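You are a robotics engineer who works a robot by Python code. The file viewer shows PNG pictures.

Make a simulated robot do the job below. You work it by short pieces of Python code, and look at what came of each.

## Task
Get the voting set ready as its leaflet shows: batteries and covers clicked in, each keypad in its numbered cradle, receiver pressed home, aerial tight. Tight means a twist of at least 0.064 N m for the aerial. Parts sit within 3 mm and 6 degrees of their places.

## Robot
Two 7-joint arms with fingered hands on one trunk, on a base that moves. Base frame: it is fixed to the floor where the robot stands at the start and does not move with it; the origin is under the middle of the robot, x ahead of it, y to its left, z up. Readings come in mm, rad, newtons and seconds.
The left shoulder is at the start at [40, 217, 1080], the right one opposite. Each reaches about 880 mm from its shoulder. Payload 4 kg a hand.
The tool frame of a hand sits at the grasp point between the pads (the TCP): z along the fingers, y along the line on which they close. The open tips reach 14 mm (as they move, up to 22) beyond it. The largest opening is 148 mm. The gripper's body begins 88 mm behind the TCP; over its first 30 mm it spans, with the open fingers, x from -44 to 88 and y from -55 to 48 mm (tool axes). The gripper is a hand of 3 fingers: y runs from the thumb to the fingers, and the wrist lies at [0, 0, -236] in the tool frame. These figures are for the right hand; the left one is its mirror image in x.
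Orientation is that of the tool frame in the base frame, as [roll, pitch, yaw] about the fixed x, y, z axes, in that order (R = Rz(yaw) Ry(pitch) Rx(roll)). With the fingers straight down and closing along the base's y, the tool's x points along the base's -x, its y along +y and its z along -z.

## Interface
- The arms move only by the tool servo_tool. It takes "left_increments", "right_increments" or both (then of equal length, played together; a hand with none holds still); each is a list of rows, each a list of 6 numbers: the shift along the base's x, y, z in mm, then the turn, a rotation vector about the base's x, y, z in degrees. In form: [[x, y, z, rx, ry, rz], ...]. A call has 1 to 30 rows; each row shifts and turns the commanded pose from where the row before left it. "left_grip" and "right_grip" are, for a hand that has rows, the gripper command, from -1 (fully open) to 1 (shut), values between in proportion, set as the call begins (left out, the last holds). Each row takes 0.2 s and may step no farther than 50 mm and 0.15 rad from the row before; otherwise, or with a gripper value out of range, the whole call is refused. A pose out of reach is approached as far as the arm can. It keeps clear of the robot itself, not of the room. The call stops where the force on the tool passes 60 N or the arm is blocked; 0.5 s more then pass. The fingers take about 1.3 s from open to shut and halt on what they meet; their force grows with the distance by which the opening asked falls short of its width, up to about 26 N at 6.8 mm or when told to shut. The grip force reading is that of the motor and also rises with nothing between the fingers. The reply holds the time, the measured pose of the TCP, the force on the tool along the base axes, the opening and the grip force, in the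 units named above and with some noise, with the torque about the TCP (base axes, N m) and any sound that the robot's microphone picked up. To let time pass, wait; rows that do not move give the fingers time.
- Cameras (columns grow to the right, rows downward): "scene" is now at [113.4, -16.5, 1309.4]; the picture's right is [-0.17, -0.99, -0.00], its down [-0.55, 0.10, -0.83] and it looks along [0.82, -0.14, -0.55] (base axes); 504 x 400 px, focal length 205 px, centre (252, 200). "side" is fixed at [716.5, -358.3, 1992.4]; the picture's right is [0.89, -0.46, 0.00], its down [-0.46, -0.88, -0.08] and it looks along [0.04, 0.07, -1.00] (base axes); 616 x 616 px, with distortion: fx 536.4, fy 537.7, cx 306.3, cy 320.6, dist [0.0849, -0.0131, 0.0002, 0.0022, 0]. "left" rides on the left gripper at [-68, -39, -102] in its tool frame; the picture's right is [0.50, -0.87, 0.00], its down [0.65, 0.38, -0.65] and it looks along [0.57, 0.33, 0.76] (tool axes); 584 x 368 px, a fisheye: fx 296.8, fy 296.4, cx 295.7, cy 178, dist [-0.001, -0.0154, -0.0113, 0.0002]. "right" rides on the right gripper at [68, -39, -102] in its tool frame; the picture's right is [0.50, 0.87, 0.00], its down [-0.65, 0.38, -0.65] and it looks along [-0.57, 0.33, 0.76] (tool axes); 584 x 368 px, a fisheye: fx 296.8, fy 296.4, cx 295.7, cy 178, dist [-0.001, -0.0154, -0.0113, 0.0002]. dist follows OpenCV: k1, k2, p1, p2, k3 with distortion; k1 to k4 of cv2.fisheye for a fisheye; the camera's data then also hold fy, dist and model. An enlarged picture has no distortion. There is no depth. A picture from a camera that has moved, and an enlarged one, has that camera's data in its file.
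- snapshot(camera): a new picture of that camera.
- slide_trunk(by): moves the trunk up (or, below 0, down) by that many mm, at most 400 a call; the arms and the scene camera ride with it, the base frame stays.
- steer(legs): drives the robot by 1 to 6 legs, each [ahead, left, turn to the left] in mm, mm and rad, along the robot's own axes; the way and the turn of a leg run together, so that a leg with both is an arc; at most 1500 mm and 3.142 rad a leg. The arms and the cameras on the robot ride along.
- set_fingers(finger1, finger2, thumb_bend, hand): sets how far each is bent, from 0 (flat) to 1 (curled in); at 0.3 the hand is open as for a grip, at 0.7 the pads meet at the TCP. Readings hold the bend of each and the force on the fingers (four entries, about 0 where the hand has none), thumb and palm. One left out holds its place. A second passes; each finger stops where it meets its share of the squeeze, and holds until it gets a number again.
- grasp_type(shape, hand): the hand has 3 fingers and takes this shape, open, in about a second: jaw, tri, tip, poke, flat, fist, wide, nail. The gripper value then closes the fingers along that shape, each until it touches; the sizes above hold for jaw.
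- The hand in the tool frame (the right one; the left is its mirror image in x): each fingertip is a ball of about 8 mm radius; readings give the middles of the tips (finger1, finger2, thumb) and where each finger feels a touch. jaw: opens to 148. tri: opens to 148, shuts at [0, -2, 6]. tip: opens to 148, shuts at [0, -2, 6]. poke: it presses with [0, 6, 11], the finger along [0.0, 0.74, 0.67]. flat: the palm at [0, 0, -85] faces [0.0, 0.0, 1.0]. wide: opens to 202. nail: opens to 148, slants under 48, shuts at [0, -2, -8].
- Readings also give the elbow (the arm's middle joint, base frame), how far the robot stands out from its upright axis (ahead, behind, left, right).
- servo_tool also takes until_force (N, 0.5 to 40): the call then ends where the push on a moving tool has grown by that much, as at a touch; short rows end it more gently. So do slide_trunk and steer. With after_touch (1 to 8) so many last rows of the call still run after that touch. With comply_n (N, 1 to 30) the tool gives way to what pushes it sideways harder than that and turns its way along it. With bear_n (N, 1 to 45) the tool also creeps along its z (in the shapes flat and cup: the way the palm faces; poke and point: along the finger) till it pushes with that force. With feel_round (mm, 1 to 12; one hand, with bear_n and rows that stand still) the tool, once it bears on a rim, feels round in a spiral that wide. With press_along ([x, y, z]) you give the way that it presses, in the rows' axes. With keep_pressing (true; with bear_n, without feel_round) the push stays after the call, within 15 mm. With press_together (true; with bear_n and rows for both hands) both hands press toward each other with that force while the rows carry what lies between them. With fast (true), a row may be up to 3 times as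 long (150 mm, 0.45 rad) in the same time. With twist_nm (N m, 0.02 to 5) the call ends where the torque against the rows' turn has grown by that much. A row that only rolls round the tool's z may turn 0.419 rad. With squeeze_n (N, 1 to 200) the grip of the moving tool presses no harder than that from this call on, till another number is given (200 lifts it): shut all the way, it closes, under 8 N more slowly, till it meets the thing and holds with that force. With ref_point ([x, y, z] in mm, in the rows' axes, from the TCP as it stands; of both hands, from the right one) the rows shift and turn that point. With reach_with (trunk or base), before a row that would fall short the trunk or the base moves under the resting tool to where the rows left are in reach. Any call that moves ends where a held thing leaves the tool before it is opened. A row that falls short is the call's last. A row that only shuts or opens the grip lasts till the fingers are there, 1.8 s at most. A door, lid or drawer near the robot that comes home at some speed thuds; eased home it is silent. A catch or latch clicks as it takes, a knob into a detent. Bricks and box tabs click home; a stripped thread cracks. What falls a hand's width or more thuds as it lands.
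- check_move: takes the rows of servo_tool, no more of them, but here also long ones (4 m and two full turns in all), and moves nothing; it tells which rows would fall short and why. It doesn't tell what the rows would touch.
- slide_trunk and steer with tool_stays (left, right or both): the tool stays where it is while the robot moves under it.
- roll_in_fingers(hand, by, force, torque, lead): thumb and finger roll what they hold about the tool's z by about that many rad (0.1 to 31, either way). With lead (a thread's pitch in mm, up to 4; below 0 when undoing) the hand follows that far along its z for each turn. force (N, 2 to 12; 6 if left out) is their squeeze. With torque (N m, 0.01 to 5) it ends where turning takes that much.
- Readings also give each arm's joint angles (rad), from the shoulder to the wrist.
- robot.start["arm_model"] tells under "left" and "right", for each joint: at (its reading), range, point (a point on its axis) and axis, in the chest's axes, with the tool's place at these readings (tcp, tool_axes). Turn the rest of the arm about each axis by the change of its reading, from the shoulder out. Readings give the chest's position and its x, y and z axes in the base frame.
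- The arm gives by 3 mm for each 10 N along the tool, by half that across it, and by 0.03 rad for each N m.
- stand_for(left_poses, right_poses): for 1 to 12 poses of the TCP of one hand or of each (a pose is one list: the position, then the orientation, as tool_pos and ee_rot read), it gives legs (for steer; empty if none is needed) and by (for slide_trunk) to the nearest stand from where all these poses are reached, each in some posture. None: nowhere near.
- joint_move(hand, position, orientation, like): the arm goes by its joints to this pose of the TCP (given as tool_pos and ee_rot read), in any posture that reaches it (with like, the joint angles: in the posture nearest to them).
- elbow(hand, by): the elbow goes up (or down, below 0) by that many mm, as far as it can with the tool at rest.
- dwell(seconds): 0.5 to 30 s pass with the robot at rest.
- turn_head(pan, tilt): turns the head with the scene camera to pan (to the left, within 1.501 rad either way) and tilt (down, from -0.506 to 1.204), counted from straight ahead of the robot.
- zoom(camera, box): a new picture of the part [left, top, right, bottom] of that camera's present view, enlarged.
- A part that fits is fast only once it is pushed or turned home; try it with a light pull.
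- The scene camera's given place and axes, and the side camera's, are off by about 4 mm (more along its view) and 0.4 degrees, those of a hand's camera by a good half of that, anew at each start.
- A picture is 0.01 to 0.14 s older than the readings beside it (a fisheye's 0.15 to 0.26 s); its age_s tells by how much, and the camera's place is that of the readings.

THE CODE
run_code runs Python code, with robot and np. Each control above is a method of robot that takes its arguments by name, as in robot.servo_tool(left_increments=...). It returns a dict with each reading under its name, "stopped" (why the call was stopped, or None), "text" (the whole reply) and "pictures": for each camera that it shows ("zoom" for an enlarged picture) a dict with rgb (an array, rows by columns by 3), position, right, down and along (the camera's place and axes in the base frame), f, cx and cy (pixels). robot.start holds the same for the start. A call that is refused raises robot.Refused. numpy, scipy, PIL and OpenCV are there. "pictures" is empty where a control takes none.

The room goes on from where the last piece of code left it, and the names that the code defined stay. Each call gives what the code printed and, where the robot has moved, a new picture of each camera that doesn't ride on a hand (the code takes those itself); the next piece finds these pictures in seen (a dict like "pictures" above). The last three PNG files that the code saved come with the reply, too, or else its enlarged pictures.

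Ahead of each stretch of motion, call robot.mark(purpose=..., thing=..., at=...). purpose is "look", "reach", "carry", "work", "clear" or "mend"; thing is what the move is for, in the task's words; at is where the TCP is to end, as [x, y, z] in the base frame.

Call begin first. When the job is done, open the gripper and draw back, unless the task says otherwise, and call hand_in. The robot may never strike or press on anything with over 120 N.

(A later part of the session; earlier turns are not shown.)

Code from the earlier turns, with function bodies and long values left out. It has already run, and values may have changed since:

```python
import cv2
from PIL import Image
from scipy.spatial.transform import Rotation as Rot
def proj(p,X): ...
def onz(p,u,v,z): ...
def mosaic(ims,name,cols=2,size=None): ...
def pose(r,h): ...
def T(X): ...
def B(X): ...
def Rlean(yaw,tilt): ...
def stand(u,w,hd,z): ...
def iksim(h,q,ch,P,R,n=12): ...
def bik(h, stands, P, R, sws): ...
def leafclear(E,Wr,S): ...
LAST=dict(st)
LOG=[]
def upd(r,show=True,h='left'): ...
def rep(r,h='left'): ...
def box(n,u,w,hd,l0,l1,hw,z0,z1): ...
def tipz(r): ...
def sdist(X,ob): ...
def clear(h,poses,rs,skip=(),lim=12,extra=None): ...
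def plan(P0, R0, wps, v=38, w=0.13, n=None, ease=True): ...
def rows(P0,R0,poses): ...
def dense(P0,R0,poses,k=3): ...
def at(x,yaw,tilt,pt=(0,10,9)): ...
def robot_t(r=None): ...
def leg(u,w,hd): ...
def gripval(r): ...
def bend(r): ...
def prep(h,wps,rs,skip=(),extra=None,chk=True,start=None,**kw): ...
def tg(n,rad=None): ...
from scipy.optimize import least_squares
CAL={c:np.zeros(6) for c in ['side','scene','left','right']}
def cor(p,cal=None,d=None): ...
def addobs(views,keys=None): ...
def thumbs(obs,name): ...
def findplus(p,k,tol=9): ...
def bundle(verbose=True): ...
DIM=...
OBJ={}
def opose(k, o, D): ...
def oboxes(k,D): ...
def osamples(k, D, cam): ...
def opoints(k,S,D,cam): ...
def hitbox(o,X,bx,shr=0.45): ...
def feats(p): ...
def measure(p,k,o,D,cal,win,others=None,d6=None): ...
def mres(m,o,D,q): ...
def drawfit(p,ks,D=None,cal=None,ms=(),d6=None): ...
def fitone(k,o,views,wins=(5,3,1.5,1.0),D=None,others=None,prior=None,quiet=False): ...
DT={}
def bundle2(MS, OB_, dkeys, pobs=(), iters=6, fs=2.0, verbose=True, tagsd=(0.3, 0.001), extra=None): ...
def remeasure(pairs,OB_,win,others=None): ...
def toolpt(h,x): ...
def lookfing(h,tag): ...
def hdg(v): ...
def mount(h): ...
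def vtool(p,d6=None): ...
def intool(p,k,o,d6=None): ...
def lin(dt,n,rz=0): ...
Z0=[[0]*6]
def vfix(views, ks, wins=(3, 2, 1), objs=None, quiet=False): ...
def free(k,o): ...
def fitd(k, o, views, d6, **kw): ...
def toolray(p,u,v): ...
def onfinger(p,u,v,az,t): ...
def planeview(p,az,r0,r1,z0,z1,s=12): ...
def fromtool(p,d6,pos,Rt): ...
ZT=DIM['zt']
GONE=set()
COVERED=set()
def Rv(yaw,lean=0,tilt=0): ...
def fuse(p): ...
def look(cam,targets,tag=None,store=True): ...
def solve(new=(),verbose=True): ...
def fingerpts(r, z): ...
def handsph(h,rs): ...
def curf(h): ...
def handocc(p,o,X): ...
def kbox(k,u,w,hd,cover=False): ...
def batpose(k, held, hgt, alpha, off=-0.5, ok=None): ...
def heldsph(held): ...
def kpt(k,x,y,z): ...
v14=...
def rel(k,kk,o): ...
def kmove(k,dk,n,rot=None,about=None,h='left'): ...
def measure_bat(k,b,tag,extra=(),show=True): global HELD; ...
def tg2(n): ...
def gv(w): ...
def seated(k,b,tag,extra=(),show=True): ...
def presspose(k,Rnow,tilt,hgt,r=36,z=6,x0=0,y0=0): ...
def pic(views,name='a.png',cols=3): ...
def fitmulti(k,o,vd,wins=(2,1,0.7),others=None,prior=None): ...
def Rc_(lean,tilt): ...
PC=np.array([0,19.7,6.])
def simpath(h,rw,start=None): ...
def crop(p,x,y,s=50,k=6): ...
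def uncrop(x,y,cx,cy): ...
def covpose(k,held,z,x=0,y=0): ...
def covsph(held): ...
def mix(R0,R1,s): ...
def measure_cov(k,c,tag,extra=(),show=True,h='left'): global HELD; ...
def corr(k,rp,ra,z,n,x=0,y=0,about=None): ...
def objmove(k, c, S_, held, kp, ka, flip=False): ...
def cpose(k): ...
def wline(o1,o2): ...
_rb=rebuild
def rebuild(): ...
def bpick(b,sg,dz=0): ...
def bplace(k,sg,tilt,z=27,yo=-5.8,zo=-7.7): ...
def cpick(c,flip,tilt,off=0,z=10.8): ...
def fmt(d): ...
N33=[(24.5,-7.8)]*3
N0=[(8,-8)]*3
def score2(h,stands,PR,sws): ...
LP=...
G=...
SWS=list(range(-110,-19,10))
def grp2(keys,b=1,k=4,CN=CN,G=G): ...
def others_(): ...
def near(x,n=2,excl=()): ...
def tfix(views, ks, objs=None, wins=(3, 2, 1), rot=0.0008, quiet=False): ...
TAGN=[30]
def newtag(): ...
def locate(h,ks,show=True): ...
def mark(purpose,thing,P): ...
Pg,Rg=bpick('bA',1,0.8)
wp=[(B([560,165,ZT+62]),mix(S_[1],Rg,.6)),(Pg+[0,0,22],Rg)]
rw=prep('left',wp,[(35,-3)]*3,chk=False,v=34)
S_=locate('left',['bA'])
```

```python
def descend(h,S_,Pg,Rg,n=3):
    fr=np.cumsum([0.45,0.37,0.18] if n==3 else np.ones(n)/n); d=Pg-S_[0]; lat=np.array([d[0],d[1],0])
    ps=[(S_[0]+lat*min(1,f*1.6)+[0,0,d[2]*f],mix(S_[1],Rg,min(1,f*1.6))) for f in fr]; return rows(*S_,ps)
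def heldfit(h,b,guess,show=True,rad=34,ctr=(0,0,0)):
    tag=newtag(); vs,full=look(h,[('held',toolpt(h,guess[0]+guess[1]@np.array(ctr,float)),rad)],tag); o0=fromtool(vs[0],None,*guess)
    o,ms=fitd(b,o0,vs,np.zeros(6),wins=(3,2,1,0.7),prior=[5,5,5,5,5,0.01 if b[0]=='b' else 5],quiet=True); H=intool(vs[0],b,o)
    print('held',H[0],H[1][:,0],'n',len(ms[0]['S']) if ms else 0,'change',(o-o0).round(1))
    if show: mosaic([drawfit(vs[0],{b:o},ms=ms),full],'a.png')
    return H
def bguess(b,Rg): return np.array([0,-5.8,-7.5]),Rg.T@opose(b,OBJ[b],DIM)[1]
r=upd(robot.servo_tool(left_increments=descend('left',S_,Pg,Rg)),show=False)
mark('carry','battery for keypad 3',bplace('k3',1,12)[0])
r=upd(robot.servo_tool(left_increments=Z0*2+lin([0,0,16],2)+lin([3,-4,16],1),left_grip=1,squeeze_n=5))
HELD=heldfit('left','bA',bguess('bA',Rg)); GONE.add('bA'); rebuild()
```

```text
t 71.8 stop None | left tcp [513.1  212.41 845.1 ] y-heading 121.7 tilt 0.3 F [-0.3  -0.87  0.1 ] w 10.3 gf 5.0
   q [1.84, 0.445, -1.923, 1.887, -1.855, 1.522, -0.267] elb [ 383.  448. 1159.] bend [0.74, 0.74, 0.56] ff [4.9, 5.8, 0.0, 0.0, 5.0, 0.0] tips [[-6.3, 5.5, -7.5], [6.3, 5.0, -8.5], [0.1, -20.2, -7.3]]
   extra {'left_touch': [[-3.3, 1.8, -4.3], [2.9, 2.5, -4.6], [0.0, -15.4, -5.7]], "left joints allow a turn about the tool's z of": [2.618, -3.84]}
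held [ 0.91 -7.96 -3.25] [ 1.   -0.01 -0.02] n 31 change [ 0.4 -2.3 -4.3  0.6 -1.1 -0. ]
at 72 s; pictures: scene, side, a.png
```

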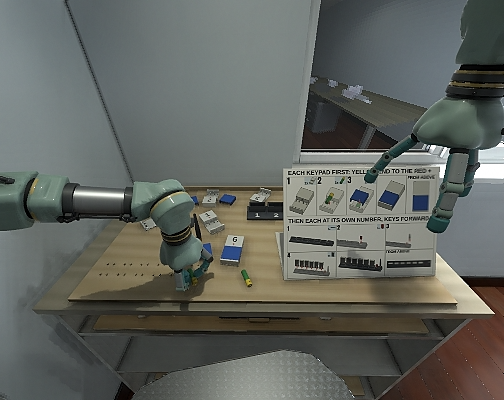

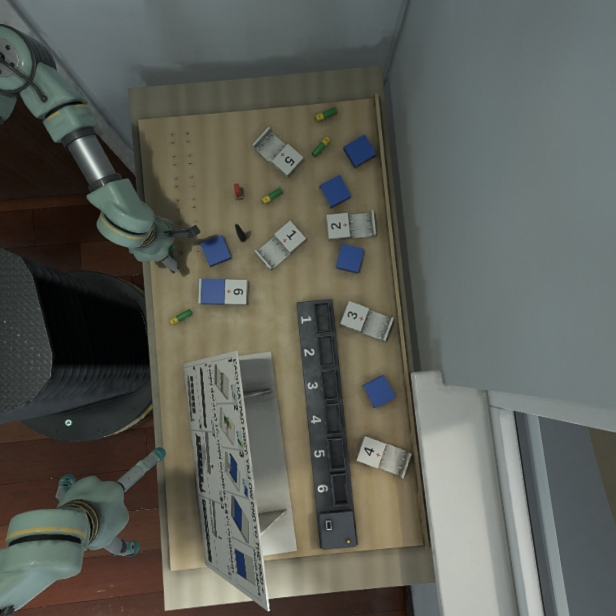

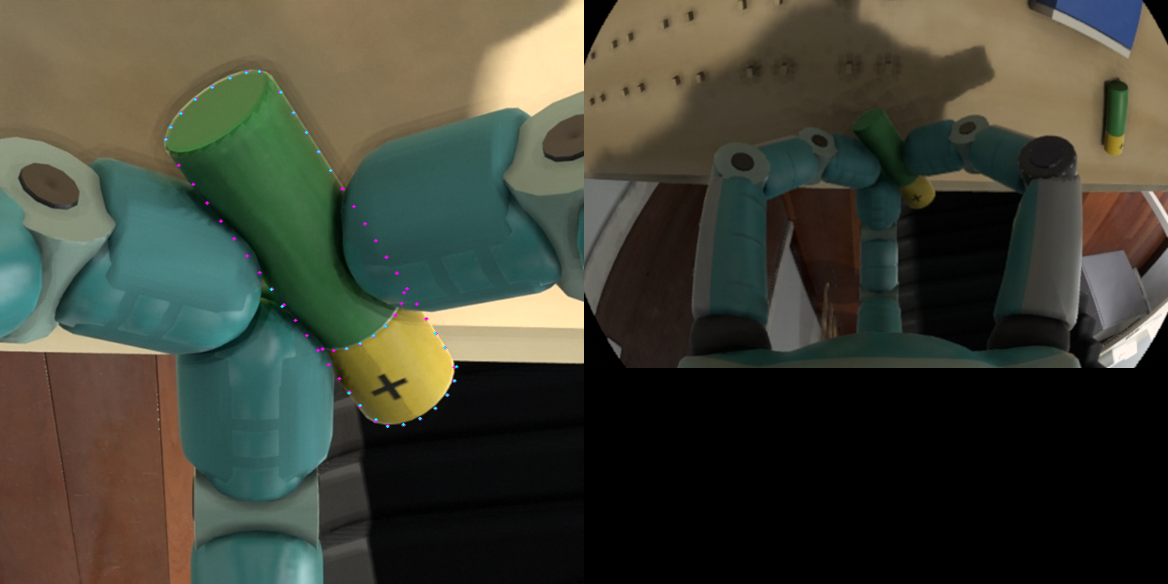

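```python
_,full=look('left',[],'x'); q=cor(full); im=cv2.resize(np.clip(full['rgb']*1.5,0,255).astype(np.uint8),None,fx=2.5,fy=2.5,interpolation=cv2.INTER_CUBIC)
for u in range(-1200,401,200):
    for w in range(-1200,601,200):
        X=B([u,w,0]); 
        if (X-q['position'])@q['along']>0:
            x=proj(q,X)[0]*2.5; cv2.circle(im,(int(x[0]),int(x[1])),2,(255,255,0),-1)
            if u%400==0 and w%400==0: cv2.putText(im,'%d,%d'%(u,w),(int(x[0])+3,int(x[1])),0,0.38,(0,255,255),1)
Image.fromarray(im).save('a.png')
q=cor(v14[-1]); 
print([T(onz(cor(full),*uv,0)).round() for uv in [(502,256),(535,251),(512,310)]])
```

```text
[array([ -940., -1325.,     0.]), array([ -948., -1734.,     0.]), array([-2288., -2487.,     0.])]
at 72 s; pictures: a.png
```

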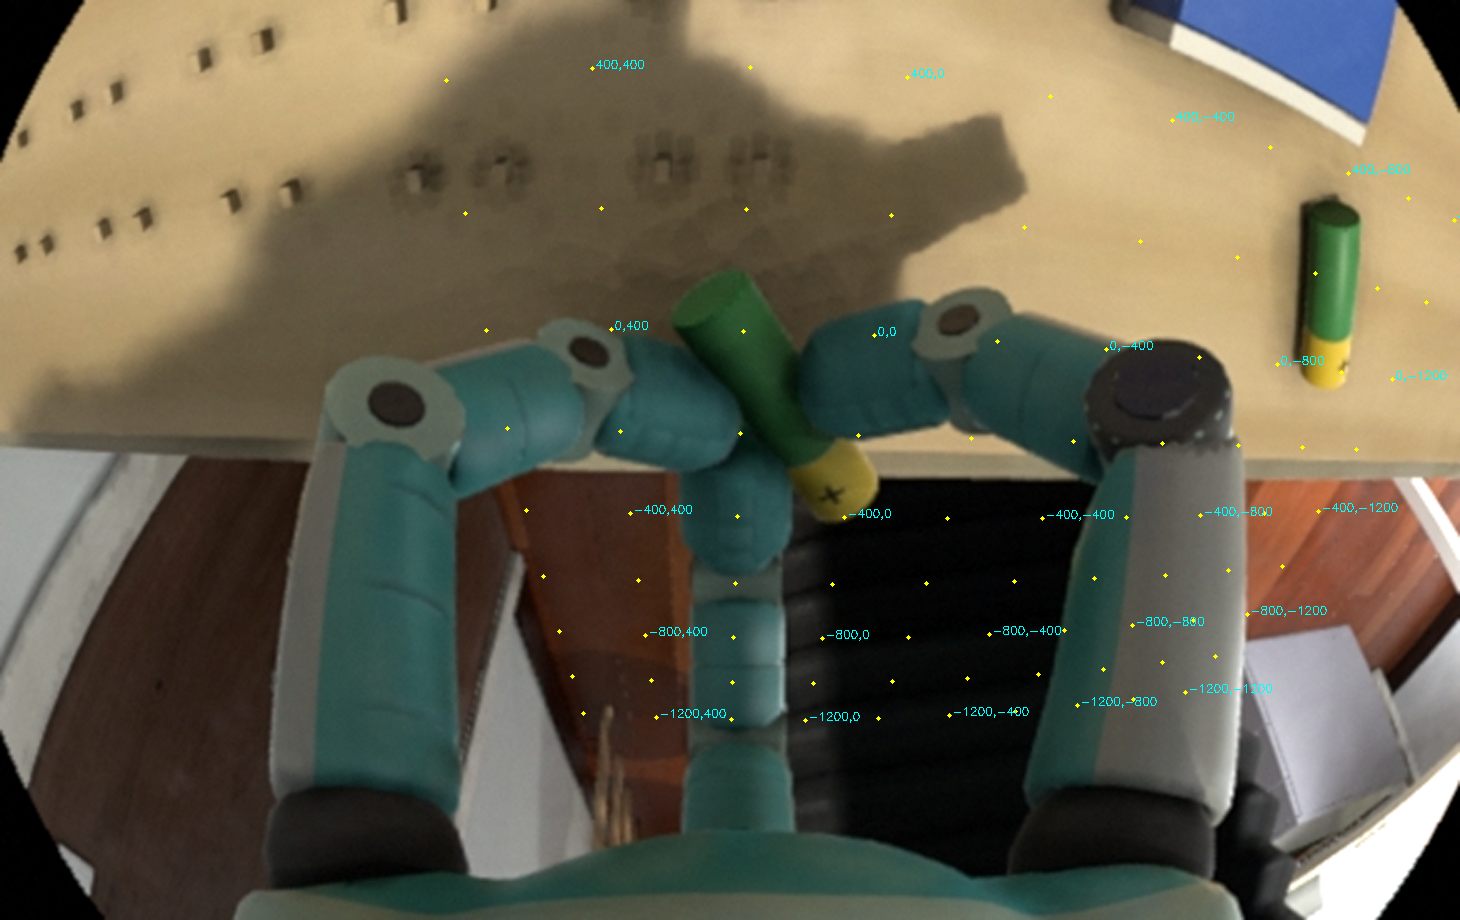

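```python
r=upd(robot.slide_trunk(by=120))
S_=pose(LAST,'left'); wp=[(B([672,105,ZT+150]),Rlean(95,0))]
rw=prep('left',wp,curf('left'),extra=heldsph(HELD),v=36); simpath('left',rw)
r=upd(robot.servo_tool(left_increments=rw))
HELD=heldfit('left','bA',HELD)
# preview of the drive with the tool at rest
q=LAST['left_joint angles']; u0,w0,h0=robot_t(); P,R=pose(LAST,'left')
for s in (.25,.5,.75,1):
    q,ep,er,pts=iksim('left',q,stand(u0+(163-u0)*s,w0+(30-w0)*s,h0+(-48-h0)*s,LAST['chest position'][2]),P,R); print(q,round(ep,1),pts[3])
Pg,Rg=bplace('k3',1,12); q,ep,er,pts=iksim('left',q,stand(163,30,-48,LAST['chest position'][2]),Pg,Rg); print(q,ep,pts[3],pts[5])
print(leg(163,30,-48))
```

```text
t 73.7 stop None | left tcp [514.92 212.17 963.2 ] y-heading 121.7 tilt 0.4 F [0.52 0.32 0.9 ] w 10.3 gf 5.0
   q [1.831, 0.447, -1.92, 1.887, -1.864, 1.525, -0.267] elb [ 386.  451. 1277.] bend [0.74, 0.74, 0.56] ff [5.0, 5.8, 0.0, 0.0, 5.1, 0.0] tips [[-6.3, 5.5, -7.5], [6.3, 5.0, -8.5], [0.1, -20.2, -7.3]]
   extra {'left_touch': [[-2.5, 1.8, -4.1], [3.6, 1.7, -3.5], [0.1, -15.4, -5.4]]}
7 rows; clear {}
  chk: every row is in reach
  sim: q end [ 1.72 -0.09 -1.95  0.87 -1.69  1.64 -1.26] max err 0.0 elbow end [ 446.  264. 1242.] w range 264.0 434.0 zmin 1242.0 leaf 179
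t 76.3 stop None | left tcp [668.92 105.51 962.7 ] y-heading 95.2 tilt 0.2 F [-0.8   0.65 -0.1 ] w 10.3 gf 5.2
   q [1.737, -0.065, -1.946, 0.934, -1.691, 1.627, -1.216] elb [ 445.  274. 1246.] bend [0.74, 0.74, 0.56] ff [5.1, 5.9, 0.0, 0.0, 5.1, 0.0] tips [[-6.3, 5.5, -7.5], [6.3, 5.0, -8.5], [0.1, -20.2, -7.3]]
   extra {'left_touch': [[-2.7, 2.6, -4.6], [2.8, 1.8, -3.9], [-0.3, -15.4, -5.3]], "left joints allow a turn about the tool's z of": [1.745, -4.189]}
held [ 0.23 -8.13 -3.74] [ 1.   -0.    0.02] n 28 change [ 0.7 -0.1  0.5 -0.5  2.3 -0. ]
[ 1.79  0.35 -1.97  1.4  -1.75  1.54 -0.89] 0.0 [ 506.46  323.63 1265.55]
[ 1.87  0.75 -2.04  1.77 -1.84  1.52 -0.65] 0.0 [ 562.63  353.86 1272.35]
[ 2.01  1.15 -2.14  2.08 -1.97  1.6  -0.5 ] 0.0 [ 606.96  371.98 1258.15]
[ 2.2   1.62 -2.18  2.32 -2.22  1.96 -0.58] 0.0 [ 630.68  382.72 1188.25]
[ 1.49  0.75 -2.21  0.6  -1.63  1.41 -1.76] 4.43961293735052e-13 [ 708.93   93.06 1160.26] [ 940.02  -30.25 1063.  ]
[83.63596800512813, 20.776236746069966, -1.0159851471440364]
at 76 s; pictures: scene, side, a.png
```

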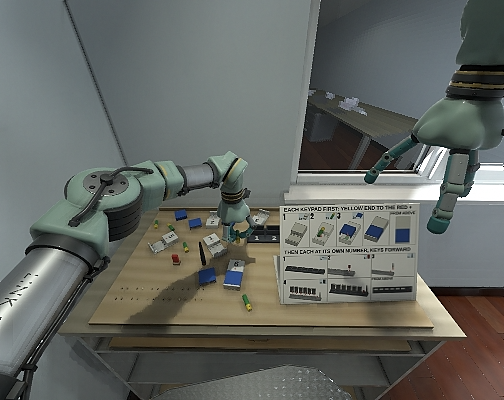

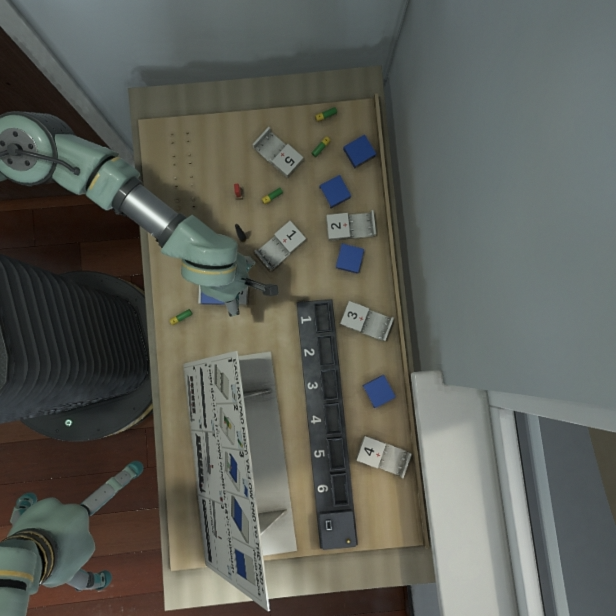

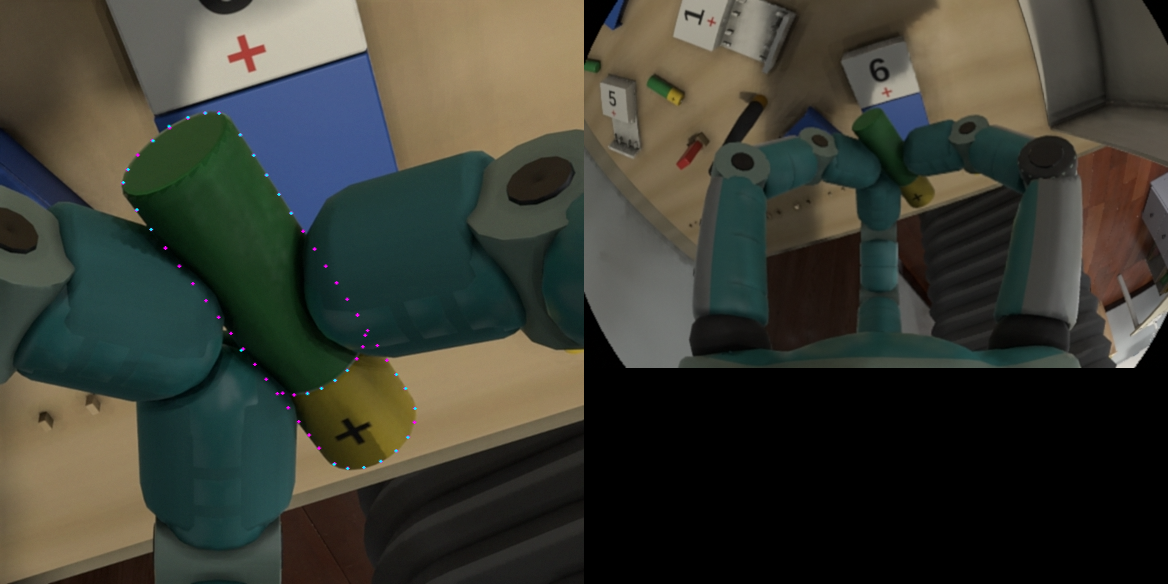

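```python
r=upd(robot.steer(legs=[leg(163,30,-48)],tool_stays='left'))
print(robot_t(),LAST['chest position'],LAST['stands out'])
HELD=heldfit('left','bA',HELD,show=False)
Pg,Rg=batpose('k3',HELD,22,10); S_=pose(LAST,'left')
wp=[(B([860,60,ZT+110]),mix(S_[1],Rg,.7)),(Pg+[0,0,16],Rg),(Pg,Rg)]
rw=prep('left',wp,curf('left'),extra=heldsph(HELD),v=36); simpath('left',rw)
for hg in (9,10,11,12,13): print(hg,fmt(clear('left',[batpose('k3',HELD,hg,10)],curf('left'),lim=4)),fmt(clear('left',[batpose('k3',HELD,hg,10)],[(20,-8),(20,-8),(24,-8)],lim=4)))
```

```text
t 85.1 stop None | left tcp [670.42  95.88 962.6 ] y-heading 94.2 tilt 0.2 F [-0.32  0.52 -0.7 ] w 10.3 gf 5.4
   q [2.168, 1.635, -2.133, 2.33, -2.22, 1.97, -0.588] elb [ 638.  376. 1190.] bend [0.74, 0.74, 0.56] ff [5.1, 5.9, 0.0, 0.1, 4.8, 0.1] tips [[-6.3, 5.5, -7.5], [6.3, 5.0, -8.5], [0.1, -20.2, -7.3]]
   extra {'left_touch': [[-3.1, 2.6, -3.3], [2.9, 2.5, -2.6], [-0.3, -14.0, -5.0]]}
(np.float64(162.71178022252474), np.float64(29.304207493409642), np.float64(-48.68840036011742)) [164.1, -34.7, 1199.2] [436.0, 276.0, 653.0, 504.0]
held [ 0.1  -8.08 -3.63] [ 1.   -0.    0.02] n 27 change [ 0.1  0.1 -0.1  0.1 -0.2 -0. ]
12 rows; clear {'k3h': (7.0, 35, 40), 'k3e': (6.4, 35, 36)}
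  chk: every row is in reach
  sim: q end [ 1.5   0.79 -2.13  0.61 -1.68  1.47 -1.81] max err 0.0 elbow end [ 714.  100. 1164.] w range 100.0 369.0 zmin 1164.0 leaf 146
9 {'k3h': 1.1, 'k3e': -0.4} {'k3h': -1.0, 'k3e': -2.3}
10 {'k3h': 2.1, 'k3e': 0.4} {'k3h': -0.0, 'k3e': -1.4}
11 {'k3h': 3.1, 'k3e': 1.2} {'k3h': 0.9, 'k3e': -0.6}
12 {'k3e': 2.1} {'k3h': 1.7, 'k3e': 0.3}
13 {'k3e': 2.9} {'k3h': 2.6, 'k3e': 1.3}
at 85 s; pictures: scene, side, 405_zoom.png
```

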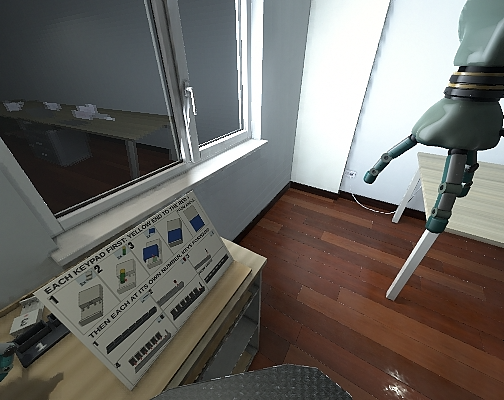

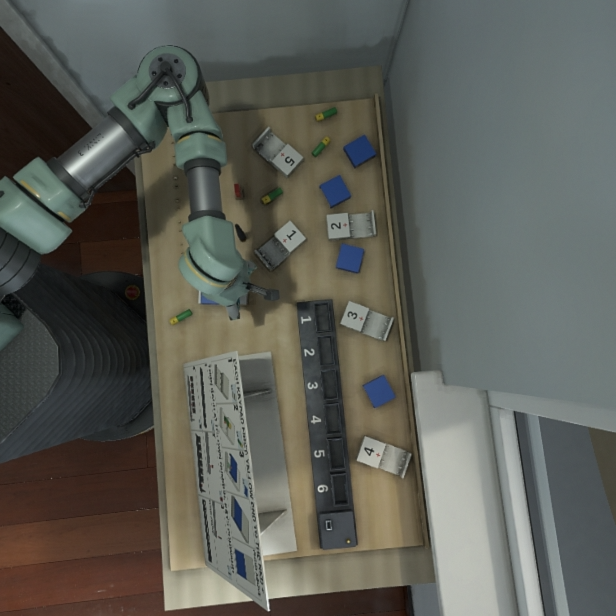

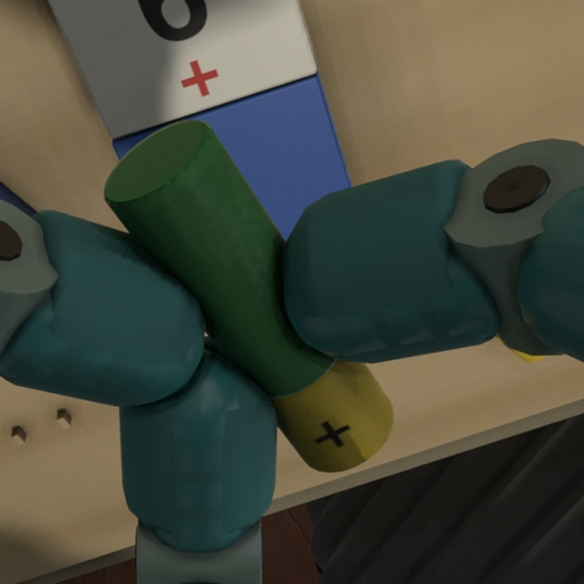

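```python
import inspect, time
Pp,Rp=batpose('k3',HELD,22,10); mark('carry','battery into keypad 3',batpose('k3',HELD,12,10)[0])
r=upd(robot.servo_tool(left_increments=rw+Z0))
tag=newtag(); rp,ra,vs=measure_bat('k3','bA',tag,['cE'])
```

```text
t 88.9 stop None | left tcp [962.62  14.6  843.  ] y-heading 63.3 tilt 9.7 F [-1.13  0.41  0.  ] w 10.3 gf 5.3
   q [1.503, 0.829, -2.072, 0.672, -1.754, 1.484, -1.782] elb [ 717.  110. 1165.] bend [0.74, 0.74, 0.56] ff [5.2, 5.8, 0.1, 0.0, 4.8, 0.0] tips [[-6.3, 5.5, -7.5], [6.3, 5.0, -8.5], [0.1, -20.2, -7.3]]
   extra {'left_touch': [[-3.1, 3.2, -4.0], [2.8, 2.6, -2.7], [0.1, -14.9, -5.0]], "left joints allow a turn about the tool's z of": [1.222, -4.712]}
vfix [-0.56 -0.6   0.21] [-0.16 -0.02 -0.13] [('k3', 27, 0.11), ('k3', 35, 0.06), ('cE', 41, 0.17)]
held [ 0.52 -7.9  -2.9 ] [ 1.   -0.01  0.  ] n 26 rel [-0.91 -0.31 31.43] [ 0.64 -0.79 -9.54]
at 89 s; pictures: scene, side, a.png
```

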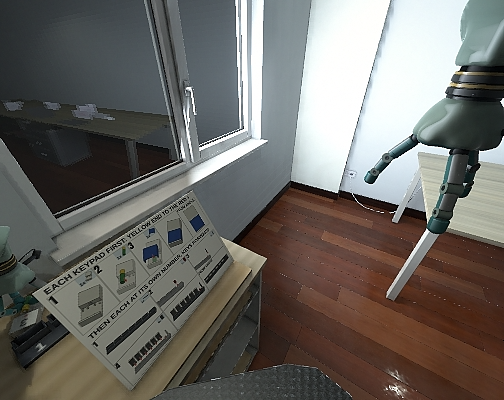

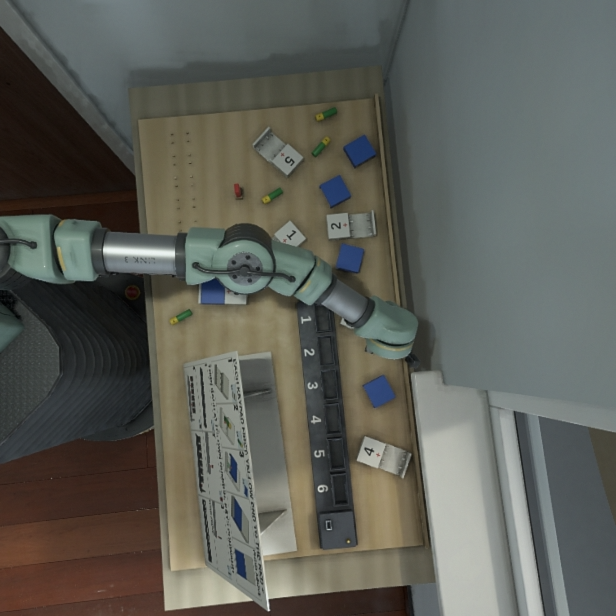

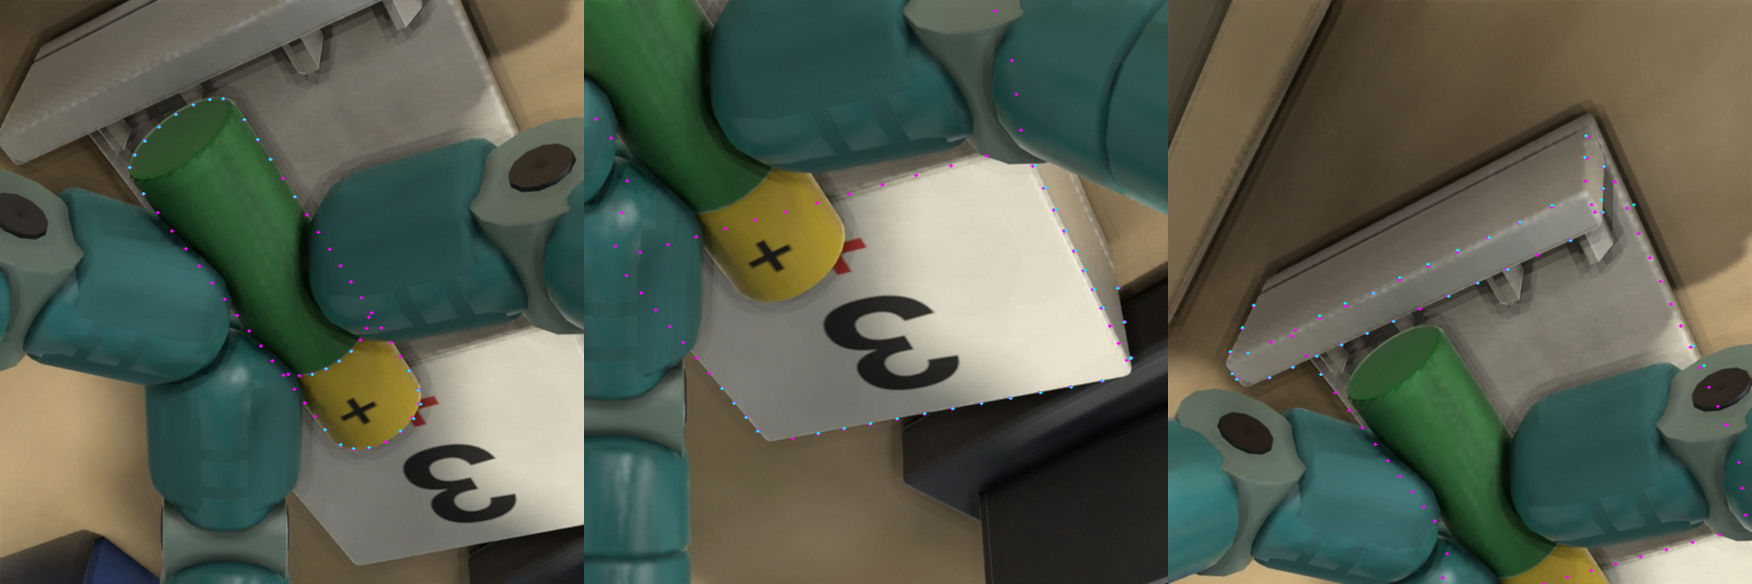

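```python
print(LAST.keys())
for L in LOG:
    P,R=pose(L,'left')
    k='k6'; Pk,Rk=opose(k,OBJ[k],DIM)
    if 25<L['time']<75:
        print('%.1f'%L['time'],L['stopped'] and L['stopped'][:20],'tcp in k6',(Rk.T@(P-Pk)).round(1),'tilt %.1f'%np.degrees(np.arccos(-R[2,2])),'thumb',np.round(L['left_fingertips'][2],1),'in k6',(Rk.T@(P+R@np.array(L['left_fingertips'][2])-Pk)).round(1),'F',np.round(L['left_force'] if 'left_force' in L else 0,1), 'snap' if 'snap' in L['text'] else '')
```

```text
dict_keys(['stopped', 'text', 'time', 'left_tool_pos', 'left_ee_rot', 'left_ft_force', 'left_ft_torque', 'left_width', 'left_grasp_force', 'left_shape', 'left_bend', 'left_finger forces', 'left_fingertips', 'left_joint angles', 'left_elbow', 'right_tool_pos', 'right_ee_rot', 'right_ft_force', 'right_ft_torque', 'right_width', 'right_grasp_force', 'right_shape', 'right_bend', 'right_finger forces', 'right_fingertips', 'right_joint angles', 'right_elbow', 'trunk travel left (down, up)', 'robot x, y, heading', 'stands out', 'chest position', 'chest axes', 'head pan, tilt', 'pictures', 'arm_model', "left joints allow a turn about the tool's z of", 'left_mean force', 'right_mean force', 'left_touch', 'a touch in row 12; it went on from row 14', 'stopped in row 15 (left hand)', 'stopped in row 3 (left hand)', 'heard', 'stopped in row 10 (left hand)'])
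25.8 None tcp in k6 [ 76.9 -78.4  -0.2] tilt 2.5 thumb [ -0.4 -24.9  -7.9] in k6 [101.9 -77.6   7.6] F 0 
26.7 None tcp in k6 [ 76.8 -78.2  -0.1] tilt 2.4 thumb [ -0.1 -18.8  -7.4] in k6 [ 95.6 -77.7   7.2] F 0 
28.0 None tcp in k6 [ 77.2 -77.4  27.8] tilt 2.5 thumb [ -0.1 -18.8  -7.4] in k6 [ 96.  -76.9  35.1] F 0 
32.2 None tcp in k6 [-26.4   5.5  34.5] tilt 21.0 thumb [ -0.1 -18.8  -7.4] in k6 [-29.2  25.5  34.9] F 0 
33.1 None tcp in k6 [-22.4   3.1  27.4] tilt 21.0 thumb [ -0.1 -18.8  -7.4] in k6 [-25.5  23.1  27.9] F 0 
35.3 None tcp in k6 [-24.8   3.5  18. ] tilt 21.1 thumb [  0.2 -19.1  -9.5] in k6 [-27.9  24.5  20.3] F 0 
37.4 None tcp in k6 [-23.4   3.7  35.2] tilt 21.1 thumb [  0.2 -23.6  -8.9] in k6 [-26.9  28.7  35.4] F 0 
39.1 None tcp in k6 [-27.2 -26.6  56.7] tilt 10.1 thumb [ -0.2 -36.4  -3.9] in k6 [-29.5   9.9  54.2] F 0 
41.9 None tcp in k6 [-24.2 -31.4  25.3] tilt 9.7 thumb [ -0.6 -36.   -4. ] in k6 [-26.9   4.7  23.2] F 0 snap
43.1 None tcp in k6 [-22.5 -21.4  66.8] tilt 9.9 thumb [  0.2 -36.1  -3.6] in k6 [-24.4  14.8  64.1] F 0 
46.7 None tcp in k6 [ 39.2 378.8  62. ] tilt 16.0 thumb [ -0.6 -64.7   5.6] in k6 [102.1 389.2  74.4] F 0 
48.3 None tcp in k6 [ 39.4 379.   61.9] tilt 16.0 thumb [ -0.6 -64.7   5.6] in k6 [102.3 389.4  74.4] F 0 
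49.6 None tcp in k6 [ 44.3 376.9  21.6] tilt 16.0 thumb [ -0.6 -64.7   5.6] in k6 [107.2 387.3  34. ] F 0 
51.1 None tcp in k6 [ 44.5 376.5  21.6] tilt 16.0 thumb [ -0.6 -64.7   5.6] in k6 [107.4 386.9  34.1] F 0 
55.2 None tcp in k6 [-12.6  21.1  49.1] tilt 15.4 thumb [ -0.6 -64.7   5.6] in k6 [51.2 22.2 60.9] F 0 
55.8 None tcp in k6 [-12.5  20.4  46.7] tilt 16.3 thumb [ -0.6 -64.7   5.6] in k6 [51.2 21.1 59.5] F 0 
58.4 stopped in row 10 (l tcp in k6 [-13.5  19.2  34.9] tilt 16.2 thumb [ -0.6 -64.7   5.6] in k6 [50.2 19.8 47.6] F 0 
59.6 None tcp in k6 [-16.1  19.8  44.7] tilt 29.1 thumb [ -0.6 -64.7   5.6] in k6 [43.2 20.  71.3] F 0 
62.5 None tcp in k6 [-12.   20.6  27.7] tilt 33.5 thumb [ -0.6 -64.7   5.6] in k6 [45.  21.  58.7] F 0 snap
64.0 None tcp in k6 [12.5 -1.6 31.9] tilt 33.4 thumb [ -0.6 -64.7   5.6] in k6 [69.6 -1.1 62.9] F 0 
64.5 None tcp in k6 [13.8 -1.4 31. ] tilt 33.4 thumb [ -0.6 -64.7   5.6] in k6 [70.9 -0.8 62. ] F 0 
65.8 None tcp in k6 [ 8.9 -5.9 66.4] tilt 33.4 thumb [  0.  -51.3   5.8] in k6 [54.9 -5.9 89.8] F 0 
68.7 None tcp in k6 [-113.2   89.6   23.5] tilt 0.3 thumb [  0.  -24.6  -8.3] in k6 [-97.9  70.4  32. ] F 0 
69.7 None tcp in k6 [-113.8   89.7    3.1] tilt 0.3 thumb [  0.  -24.6  -8.3] in k6 [-98.4  70.5  11.3] F 0 
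71.8 None tcp in k6 [-110.9   86.8   33.3] tilt 0.3 thumb [  0.1 -20.2  -7.3] in k6 [-98.4  71.   40.5] F 0 
73.7 None tcp in k6 [-109.1   86.8  151.4] tilt 0.4 thumb [  0.1 -20.2  -7.3] in k6 [-96.6  70.9 158.6] F 0
at 89 s; pictures: none, as the robot has not moved
```

```python
def batcorr(k,rp,ra,z,n=2,h='left'):
    return kmove(k,[-0.5-rp[0],-rp[1],z-rp[2]],n,rot=[0,-ra[1],-ra[0]],about=HELD[0],h=h)
rw=batcorr('k3',rp,ra,23.8)
print(np.round(rw,2))
r=upd(robot.servo_tool(left_increments=rw+Z0))
rp,ra,vs=measure_bat('k3','bA',newtag(),['cE'])
```

```text
[[-0.22  0.01 -3.81 -0.3  -0.26 -0.32]
 [-0.22  0.01 -3.81 -0.3  -0.26 -0.32]]
t 89.7 stop None | left tcp [961.77  14.04 836.3 ] y-heading 63.0 tilt 9.9 F [-0.63 -0.04 -0.2 ] w 10.3 gf 5.7
   q [1.492, 0.836, -2.066, 0.693, -1.758, 1.452, -1.758] elb [ 717.  116. 1164.] bend [0.74, 0.74, 0.56] ff [5.1, 5.9, 0.0, 0.0, 4.8, 0.0] tips [[-6.3, 5.5, -7.5], [6.3, 5.0, -8.5], [0.1, -20.2, -7.3]]
   extra {'left_touch': [[-1.9, 3.0, -4.1], [3.5, 1.3, -2.9], [-0.1, -14.5, -5.3]], "left joints allow a turn about the tool's z of": [1.222, -4.712]}
vfix [ 0.36  0.08 -1.31] [-0.18 -0.07 -0.08] [('k3', 31, 0.14), ('k3', 35, 0.15), ('cE', 44, 0.14)]
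held [ 0.63 -7.8  -2.76] [ 1.   -0.01  0.  ] n 28 rel [-0.12  0.86 25.77] [ 0.09 -0.14 -9.76]
at 90 s; pictures: scene, side, a.png
```

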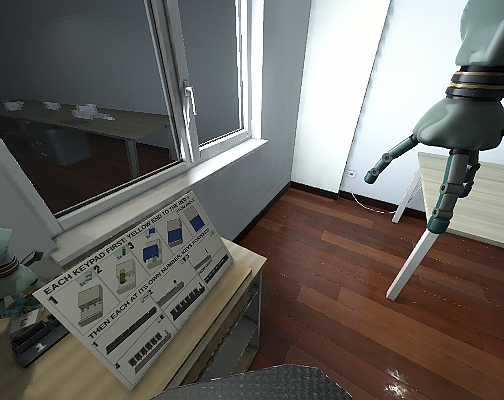

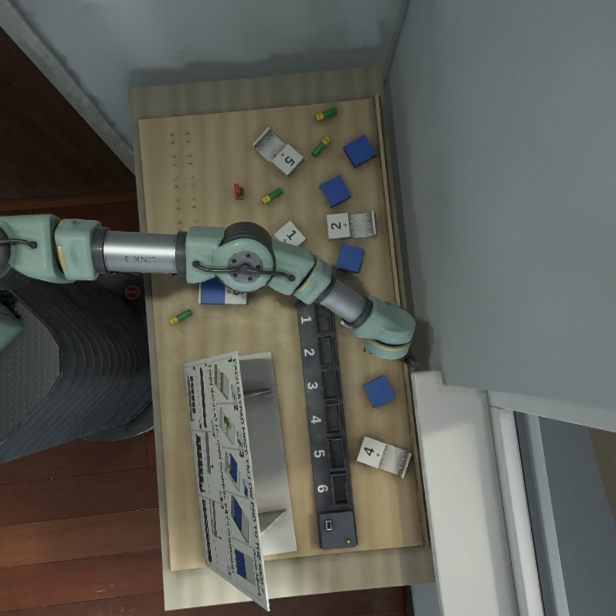

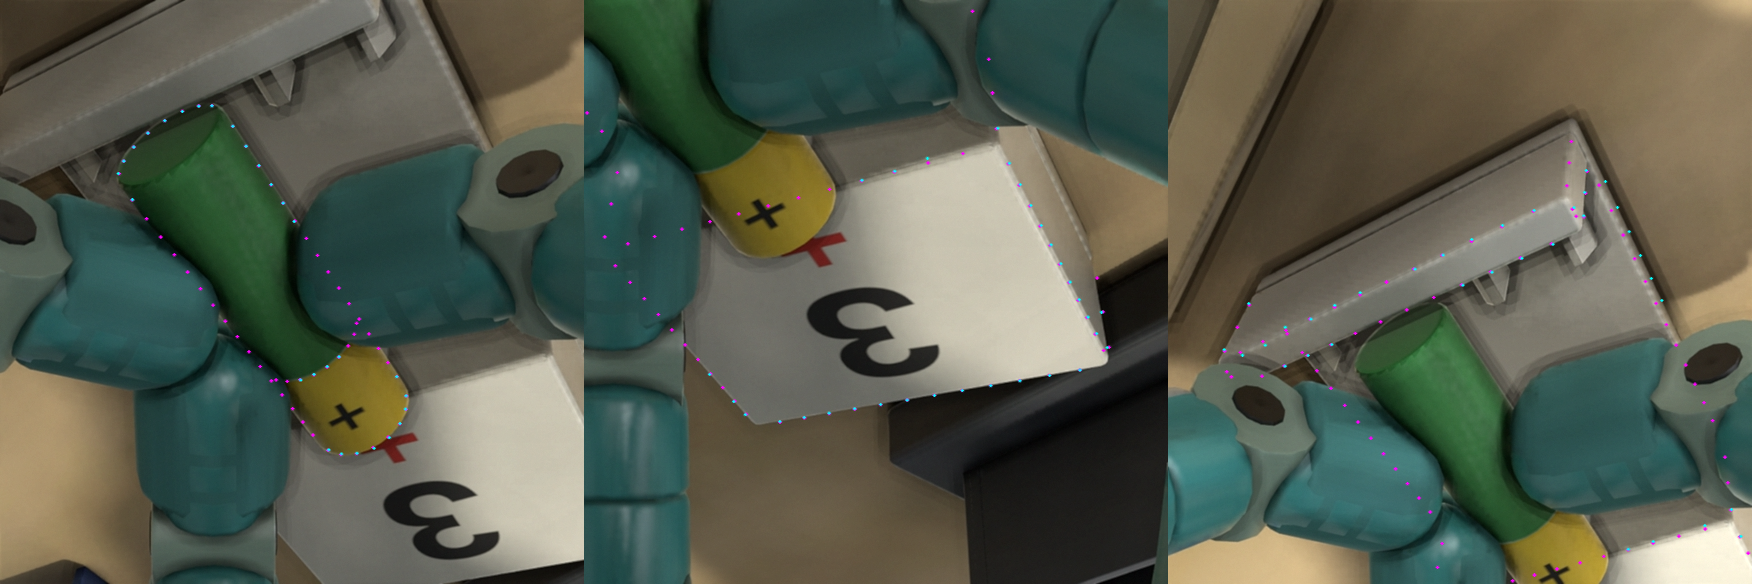

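```python
rw=batcorr('k3',rp,ra*0,23.2,n=1)
r=upd(robot.servo_tool(left_increments=rw+Z0))
rp,ra,vs=measure_bat('k3','bA',newtag(),['cE'],show=False)
def thumbover(k,rp,h='left',rise=14,rt=33):
    # rows: stay, rise, shift so that the thumb's flat lies over the bay's axis
    P,R=pose(LAST,h); Pk,Rk=opose(k,OBJ[k],DIM); yk=Rk.T@R[:,1]; sg=np.sign(yk[1]); tl=np.arccos(-R[2,2])
    cur=Rk.T@(R@np.array([0,-rt,-10.5])-R@HELD[0]); dy=-(rp[1]+cur[1])
    return kmove(k,[0,0,rise*0.7],1,h=h)+kmove(k,[0,dy*0.45,rise*0.3],1,h=h)+kmove(k,[0,dy*0.55,0],1,h=h)
if abs(rp[0]+0.5)<1.0 and abs(rp[1])<1.5 and rp[2]<25:
    rw=thumbover('k3',rp); print(np.round(rw,1))
    mark('work','battery in keypad 3',pose(LAST,'left')[0]+np.sum(rw,0)[:3]+[0,0,-10])
    r=upd(robot.servo_tool(left_increments=Z0+Z0+rw+Z0,left_grip=gv(33)))
    GONE.add('bA'); rp2,ra2,vs=seated('k3','bA',newtag(),['cE'])
```

```text
t 90.3 stop None | left tcp [964.07  14.75 833.5 ] y-heading 63.0 tilt 9.9 F [-0.24  0.33 -0.2 ] w 10.3 gf 5.1
   q [1.487, 0.836, -2.065, 0.689, -1.756, 1.449, -1.759] elb [ 715.  112. 1165.] bend [0.74, 0.74, 0.56] ff [5.1, 5.8, 0.0, 0.0, 4.9, 0.1] tips [[-6.3, 5.5, -7.5], [6.3, 5.0, -8.5], [0.1, -20.2, -7.3]]
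   extra {'left_touch': [[-2.1, 2.7, -3.7], [3.4, 1.4, -3.0], [0.0, -14.7, -4.6]], "left joints allow a turn about the tool's z of": [1.222, -4.712]}
vfix [ 1.28  1.   -0.52] [-0.24 -0.   -0.06] [('k3', 32, 0.1), ('k3', 32, 0.17), ('cE', 38, 0.16)]
held [ 0.76 -7.78 -2.7 ] [ 1.   -0.01  0.01] n 27 rel [ 0.18  0.3  23.67] [-0.    0.15 -9.75]
[[ 0.   0.   9.8  0.   0.   0. ]
 [ 8.9  7.9  4.2  0.   0.   0. ]
 [10.9  9.7  0.   0.   0.   0. ]]
t 92.5 stop None | left tcp [974.02  37.18 847.2 ] y-heading 63.0 tilt 9.8 F [ 0.48 -0.67 -0.1 ] w 31.7 gf 0.2
   q [1.503, 0.862, -2.066, 0.644, -1.747, 1.473, -1.841] elb [ 716.  122. 1166.] bend [0.66, 0.66, 0.54] ff [0.0, 0.0, 0.0, 0.0, 0.1, 0.0] tips [[-20.5, 12.0, -7.7], [21.1, 11.5, -8.6], [-0.1, -25.0, -8.5]]
   extra {"left joints allow a turn about the tool's z of": [1.047, -4.887]}
keypad moved [1.64 1.57 0.67]
battery in bay [-0.5   0.06 17.74] [-0.33 -0.56  0.  ] 14
at 93 s; pictures: scene, side, a.png
```

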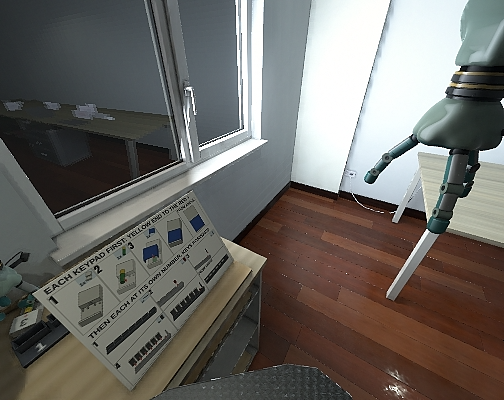

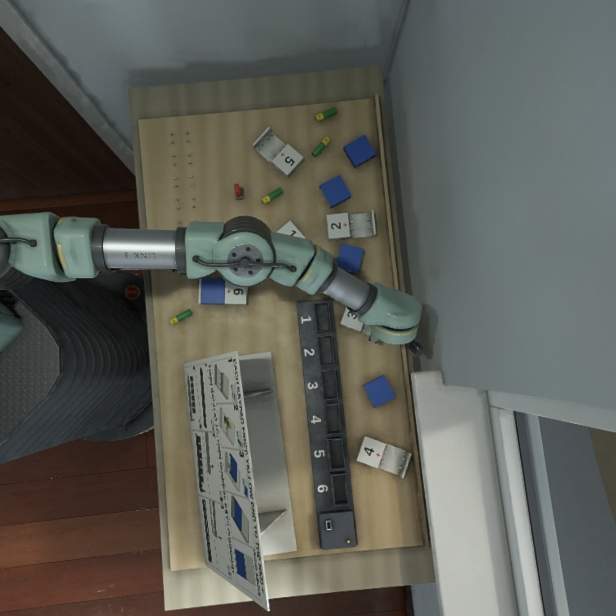

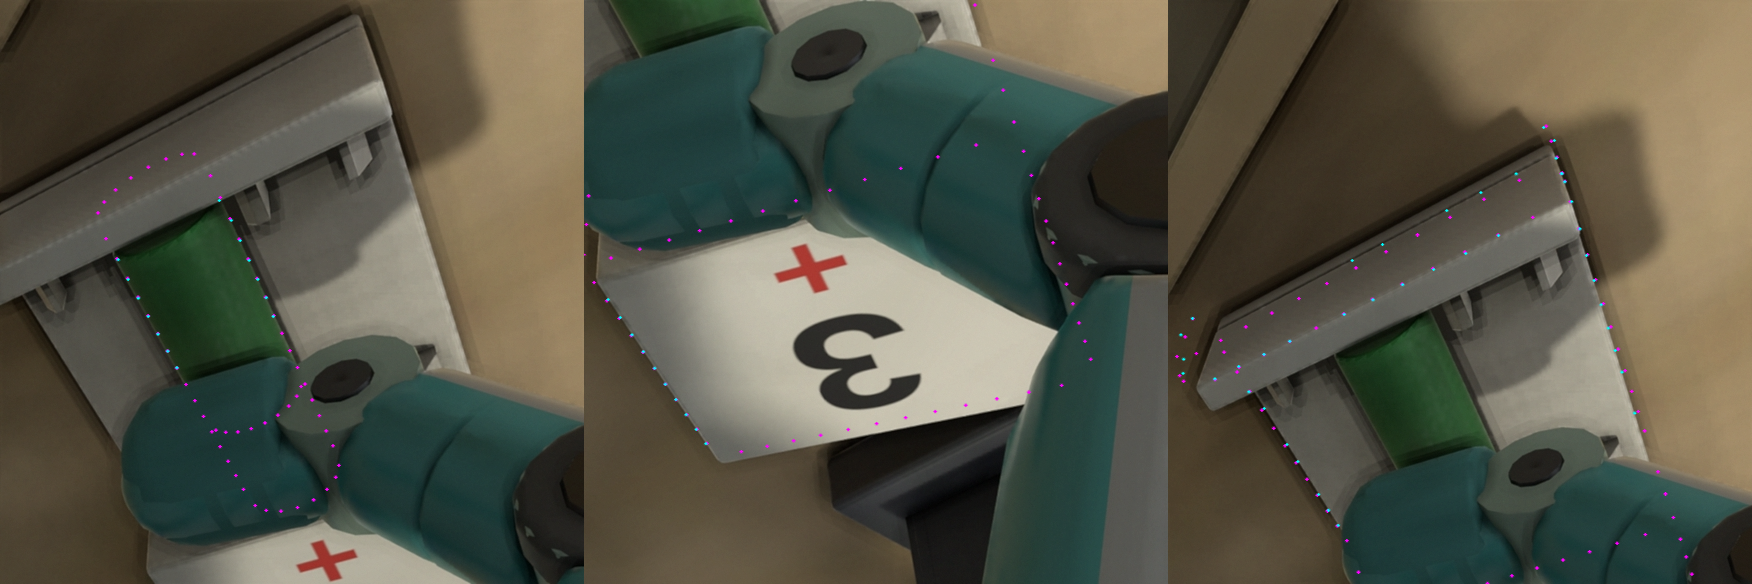

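```python
tag=vs[0]['tag']; print(DT[tag])
def multifit(k,vs,d6,others=None,span=(-4,-2,0,2,4),spy=(-2,0,2)):
    best=None; o0=OBJ[k].copy(); a_=np.radians(o0[2])
    for dx in span:
        for dy in spy:
            o=o0+np.r_[dx*np.cos(a_)-dy*np.sin(a_),dx*np.sin(a_)+dy*np.cos(a_),np.zeros(len(o0)-2)]
            try: o,ms=fitd(k,o,vs,d6,wins=(2,1,0.6),others=others,quiet=True)
            except Exception as e: continue
            n=sum(len(m['S']) for m in ms)
            if best is None or n>best[0]: best=(n,o,ms)
    return best
ob_=np.r_[kpt('k3',-0.5,0,19),OBJ['k3'][2],0,0]
n,o,ms=multifit('k3',vs[:3],DT[tag],others={'bA':ob_}); print(n,o,o-OBJ['k3'])
mosaic([drawfit(p,{'k3':o},ms=ms,d6=DT[tag]) for p in vs[1:3]]+[drawfit(vs[3],{'cE':OBJ['cE']},d6=DT[tag])],'a.png',cols=3)
```

```text
[ 1.54  0.63  4.18 -0.    0.    0.  ]
73 [956.34  10.57 154.09] [-3.93  1.95 -0.1 ]
at 93 s; pictures: a.png
```

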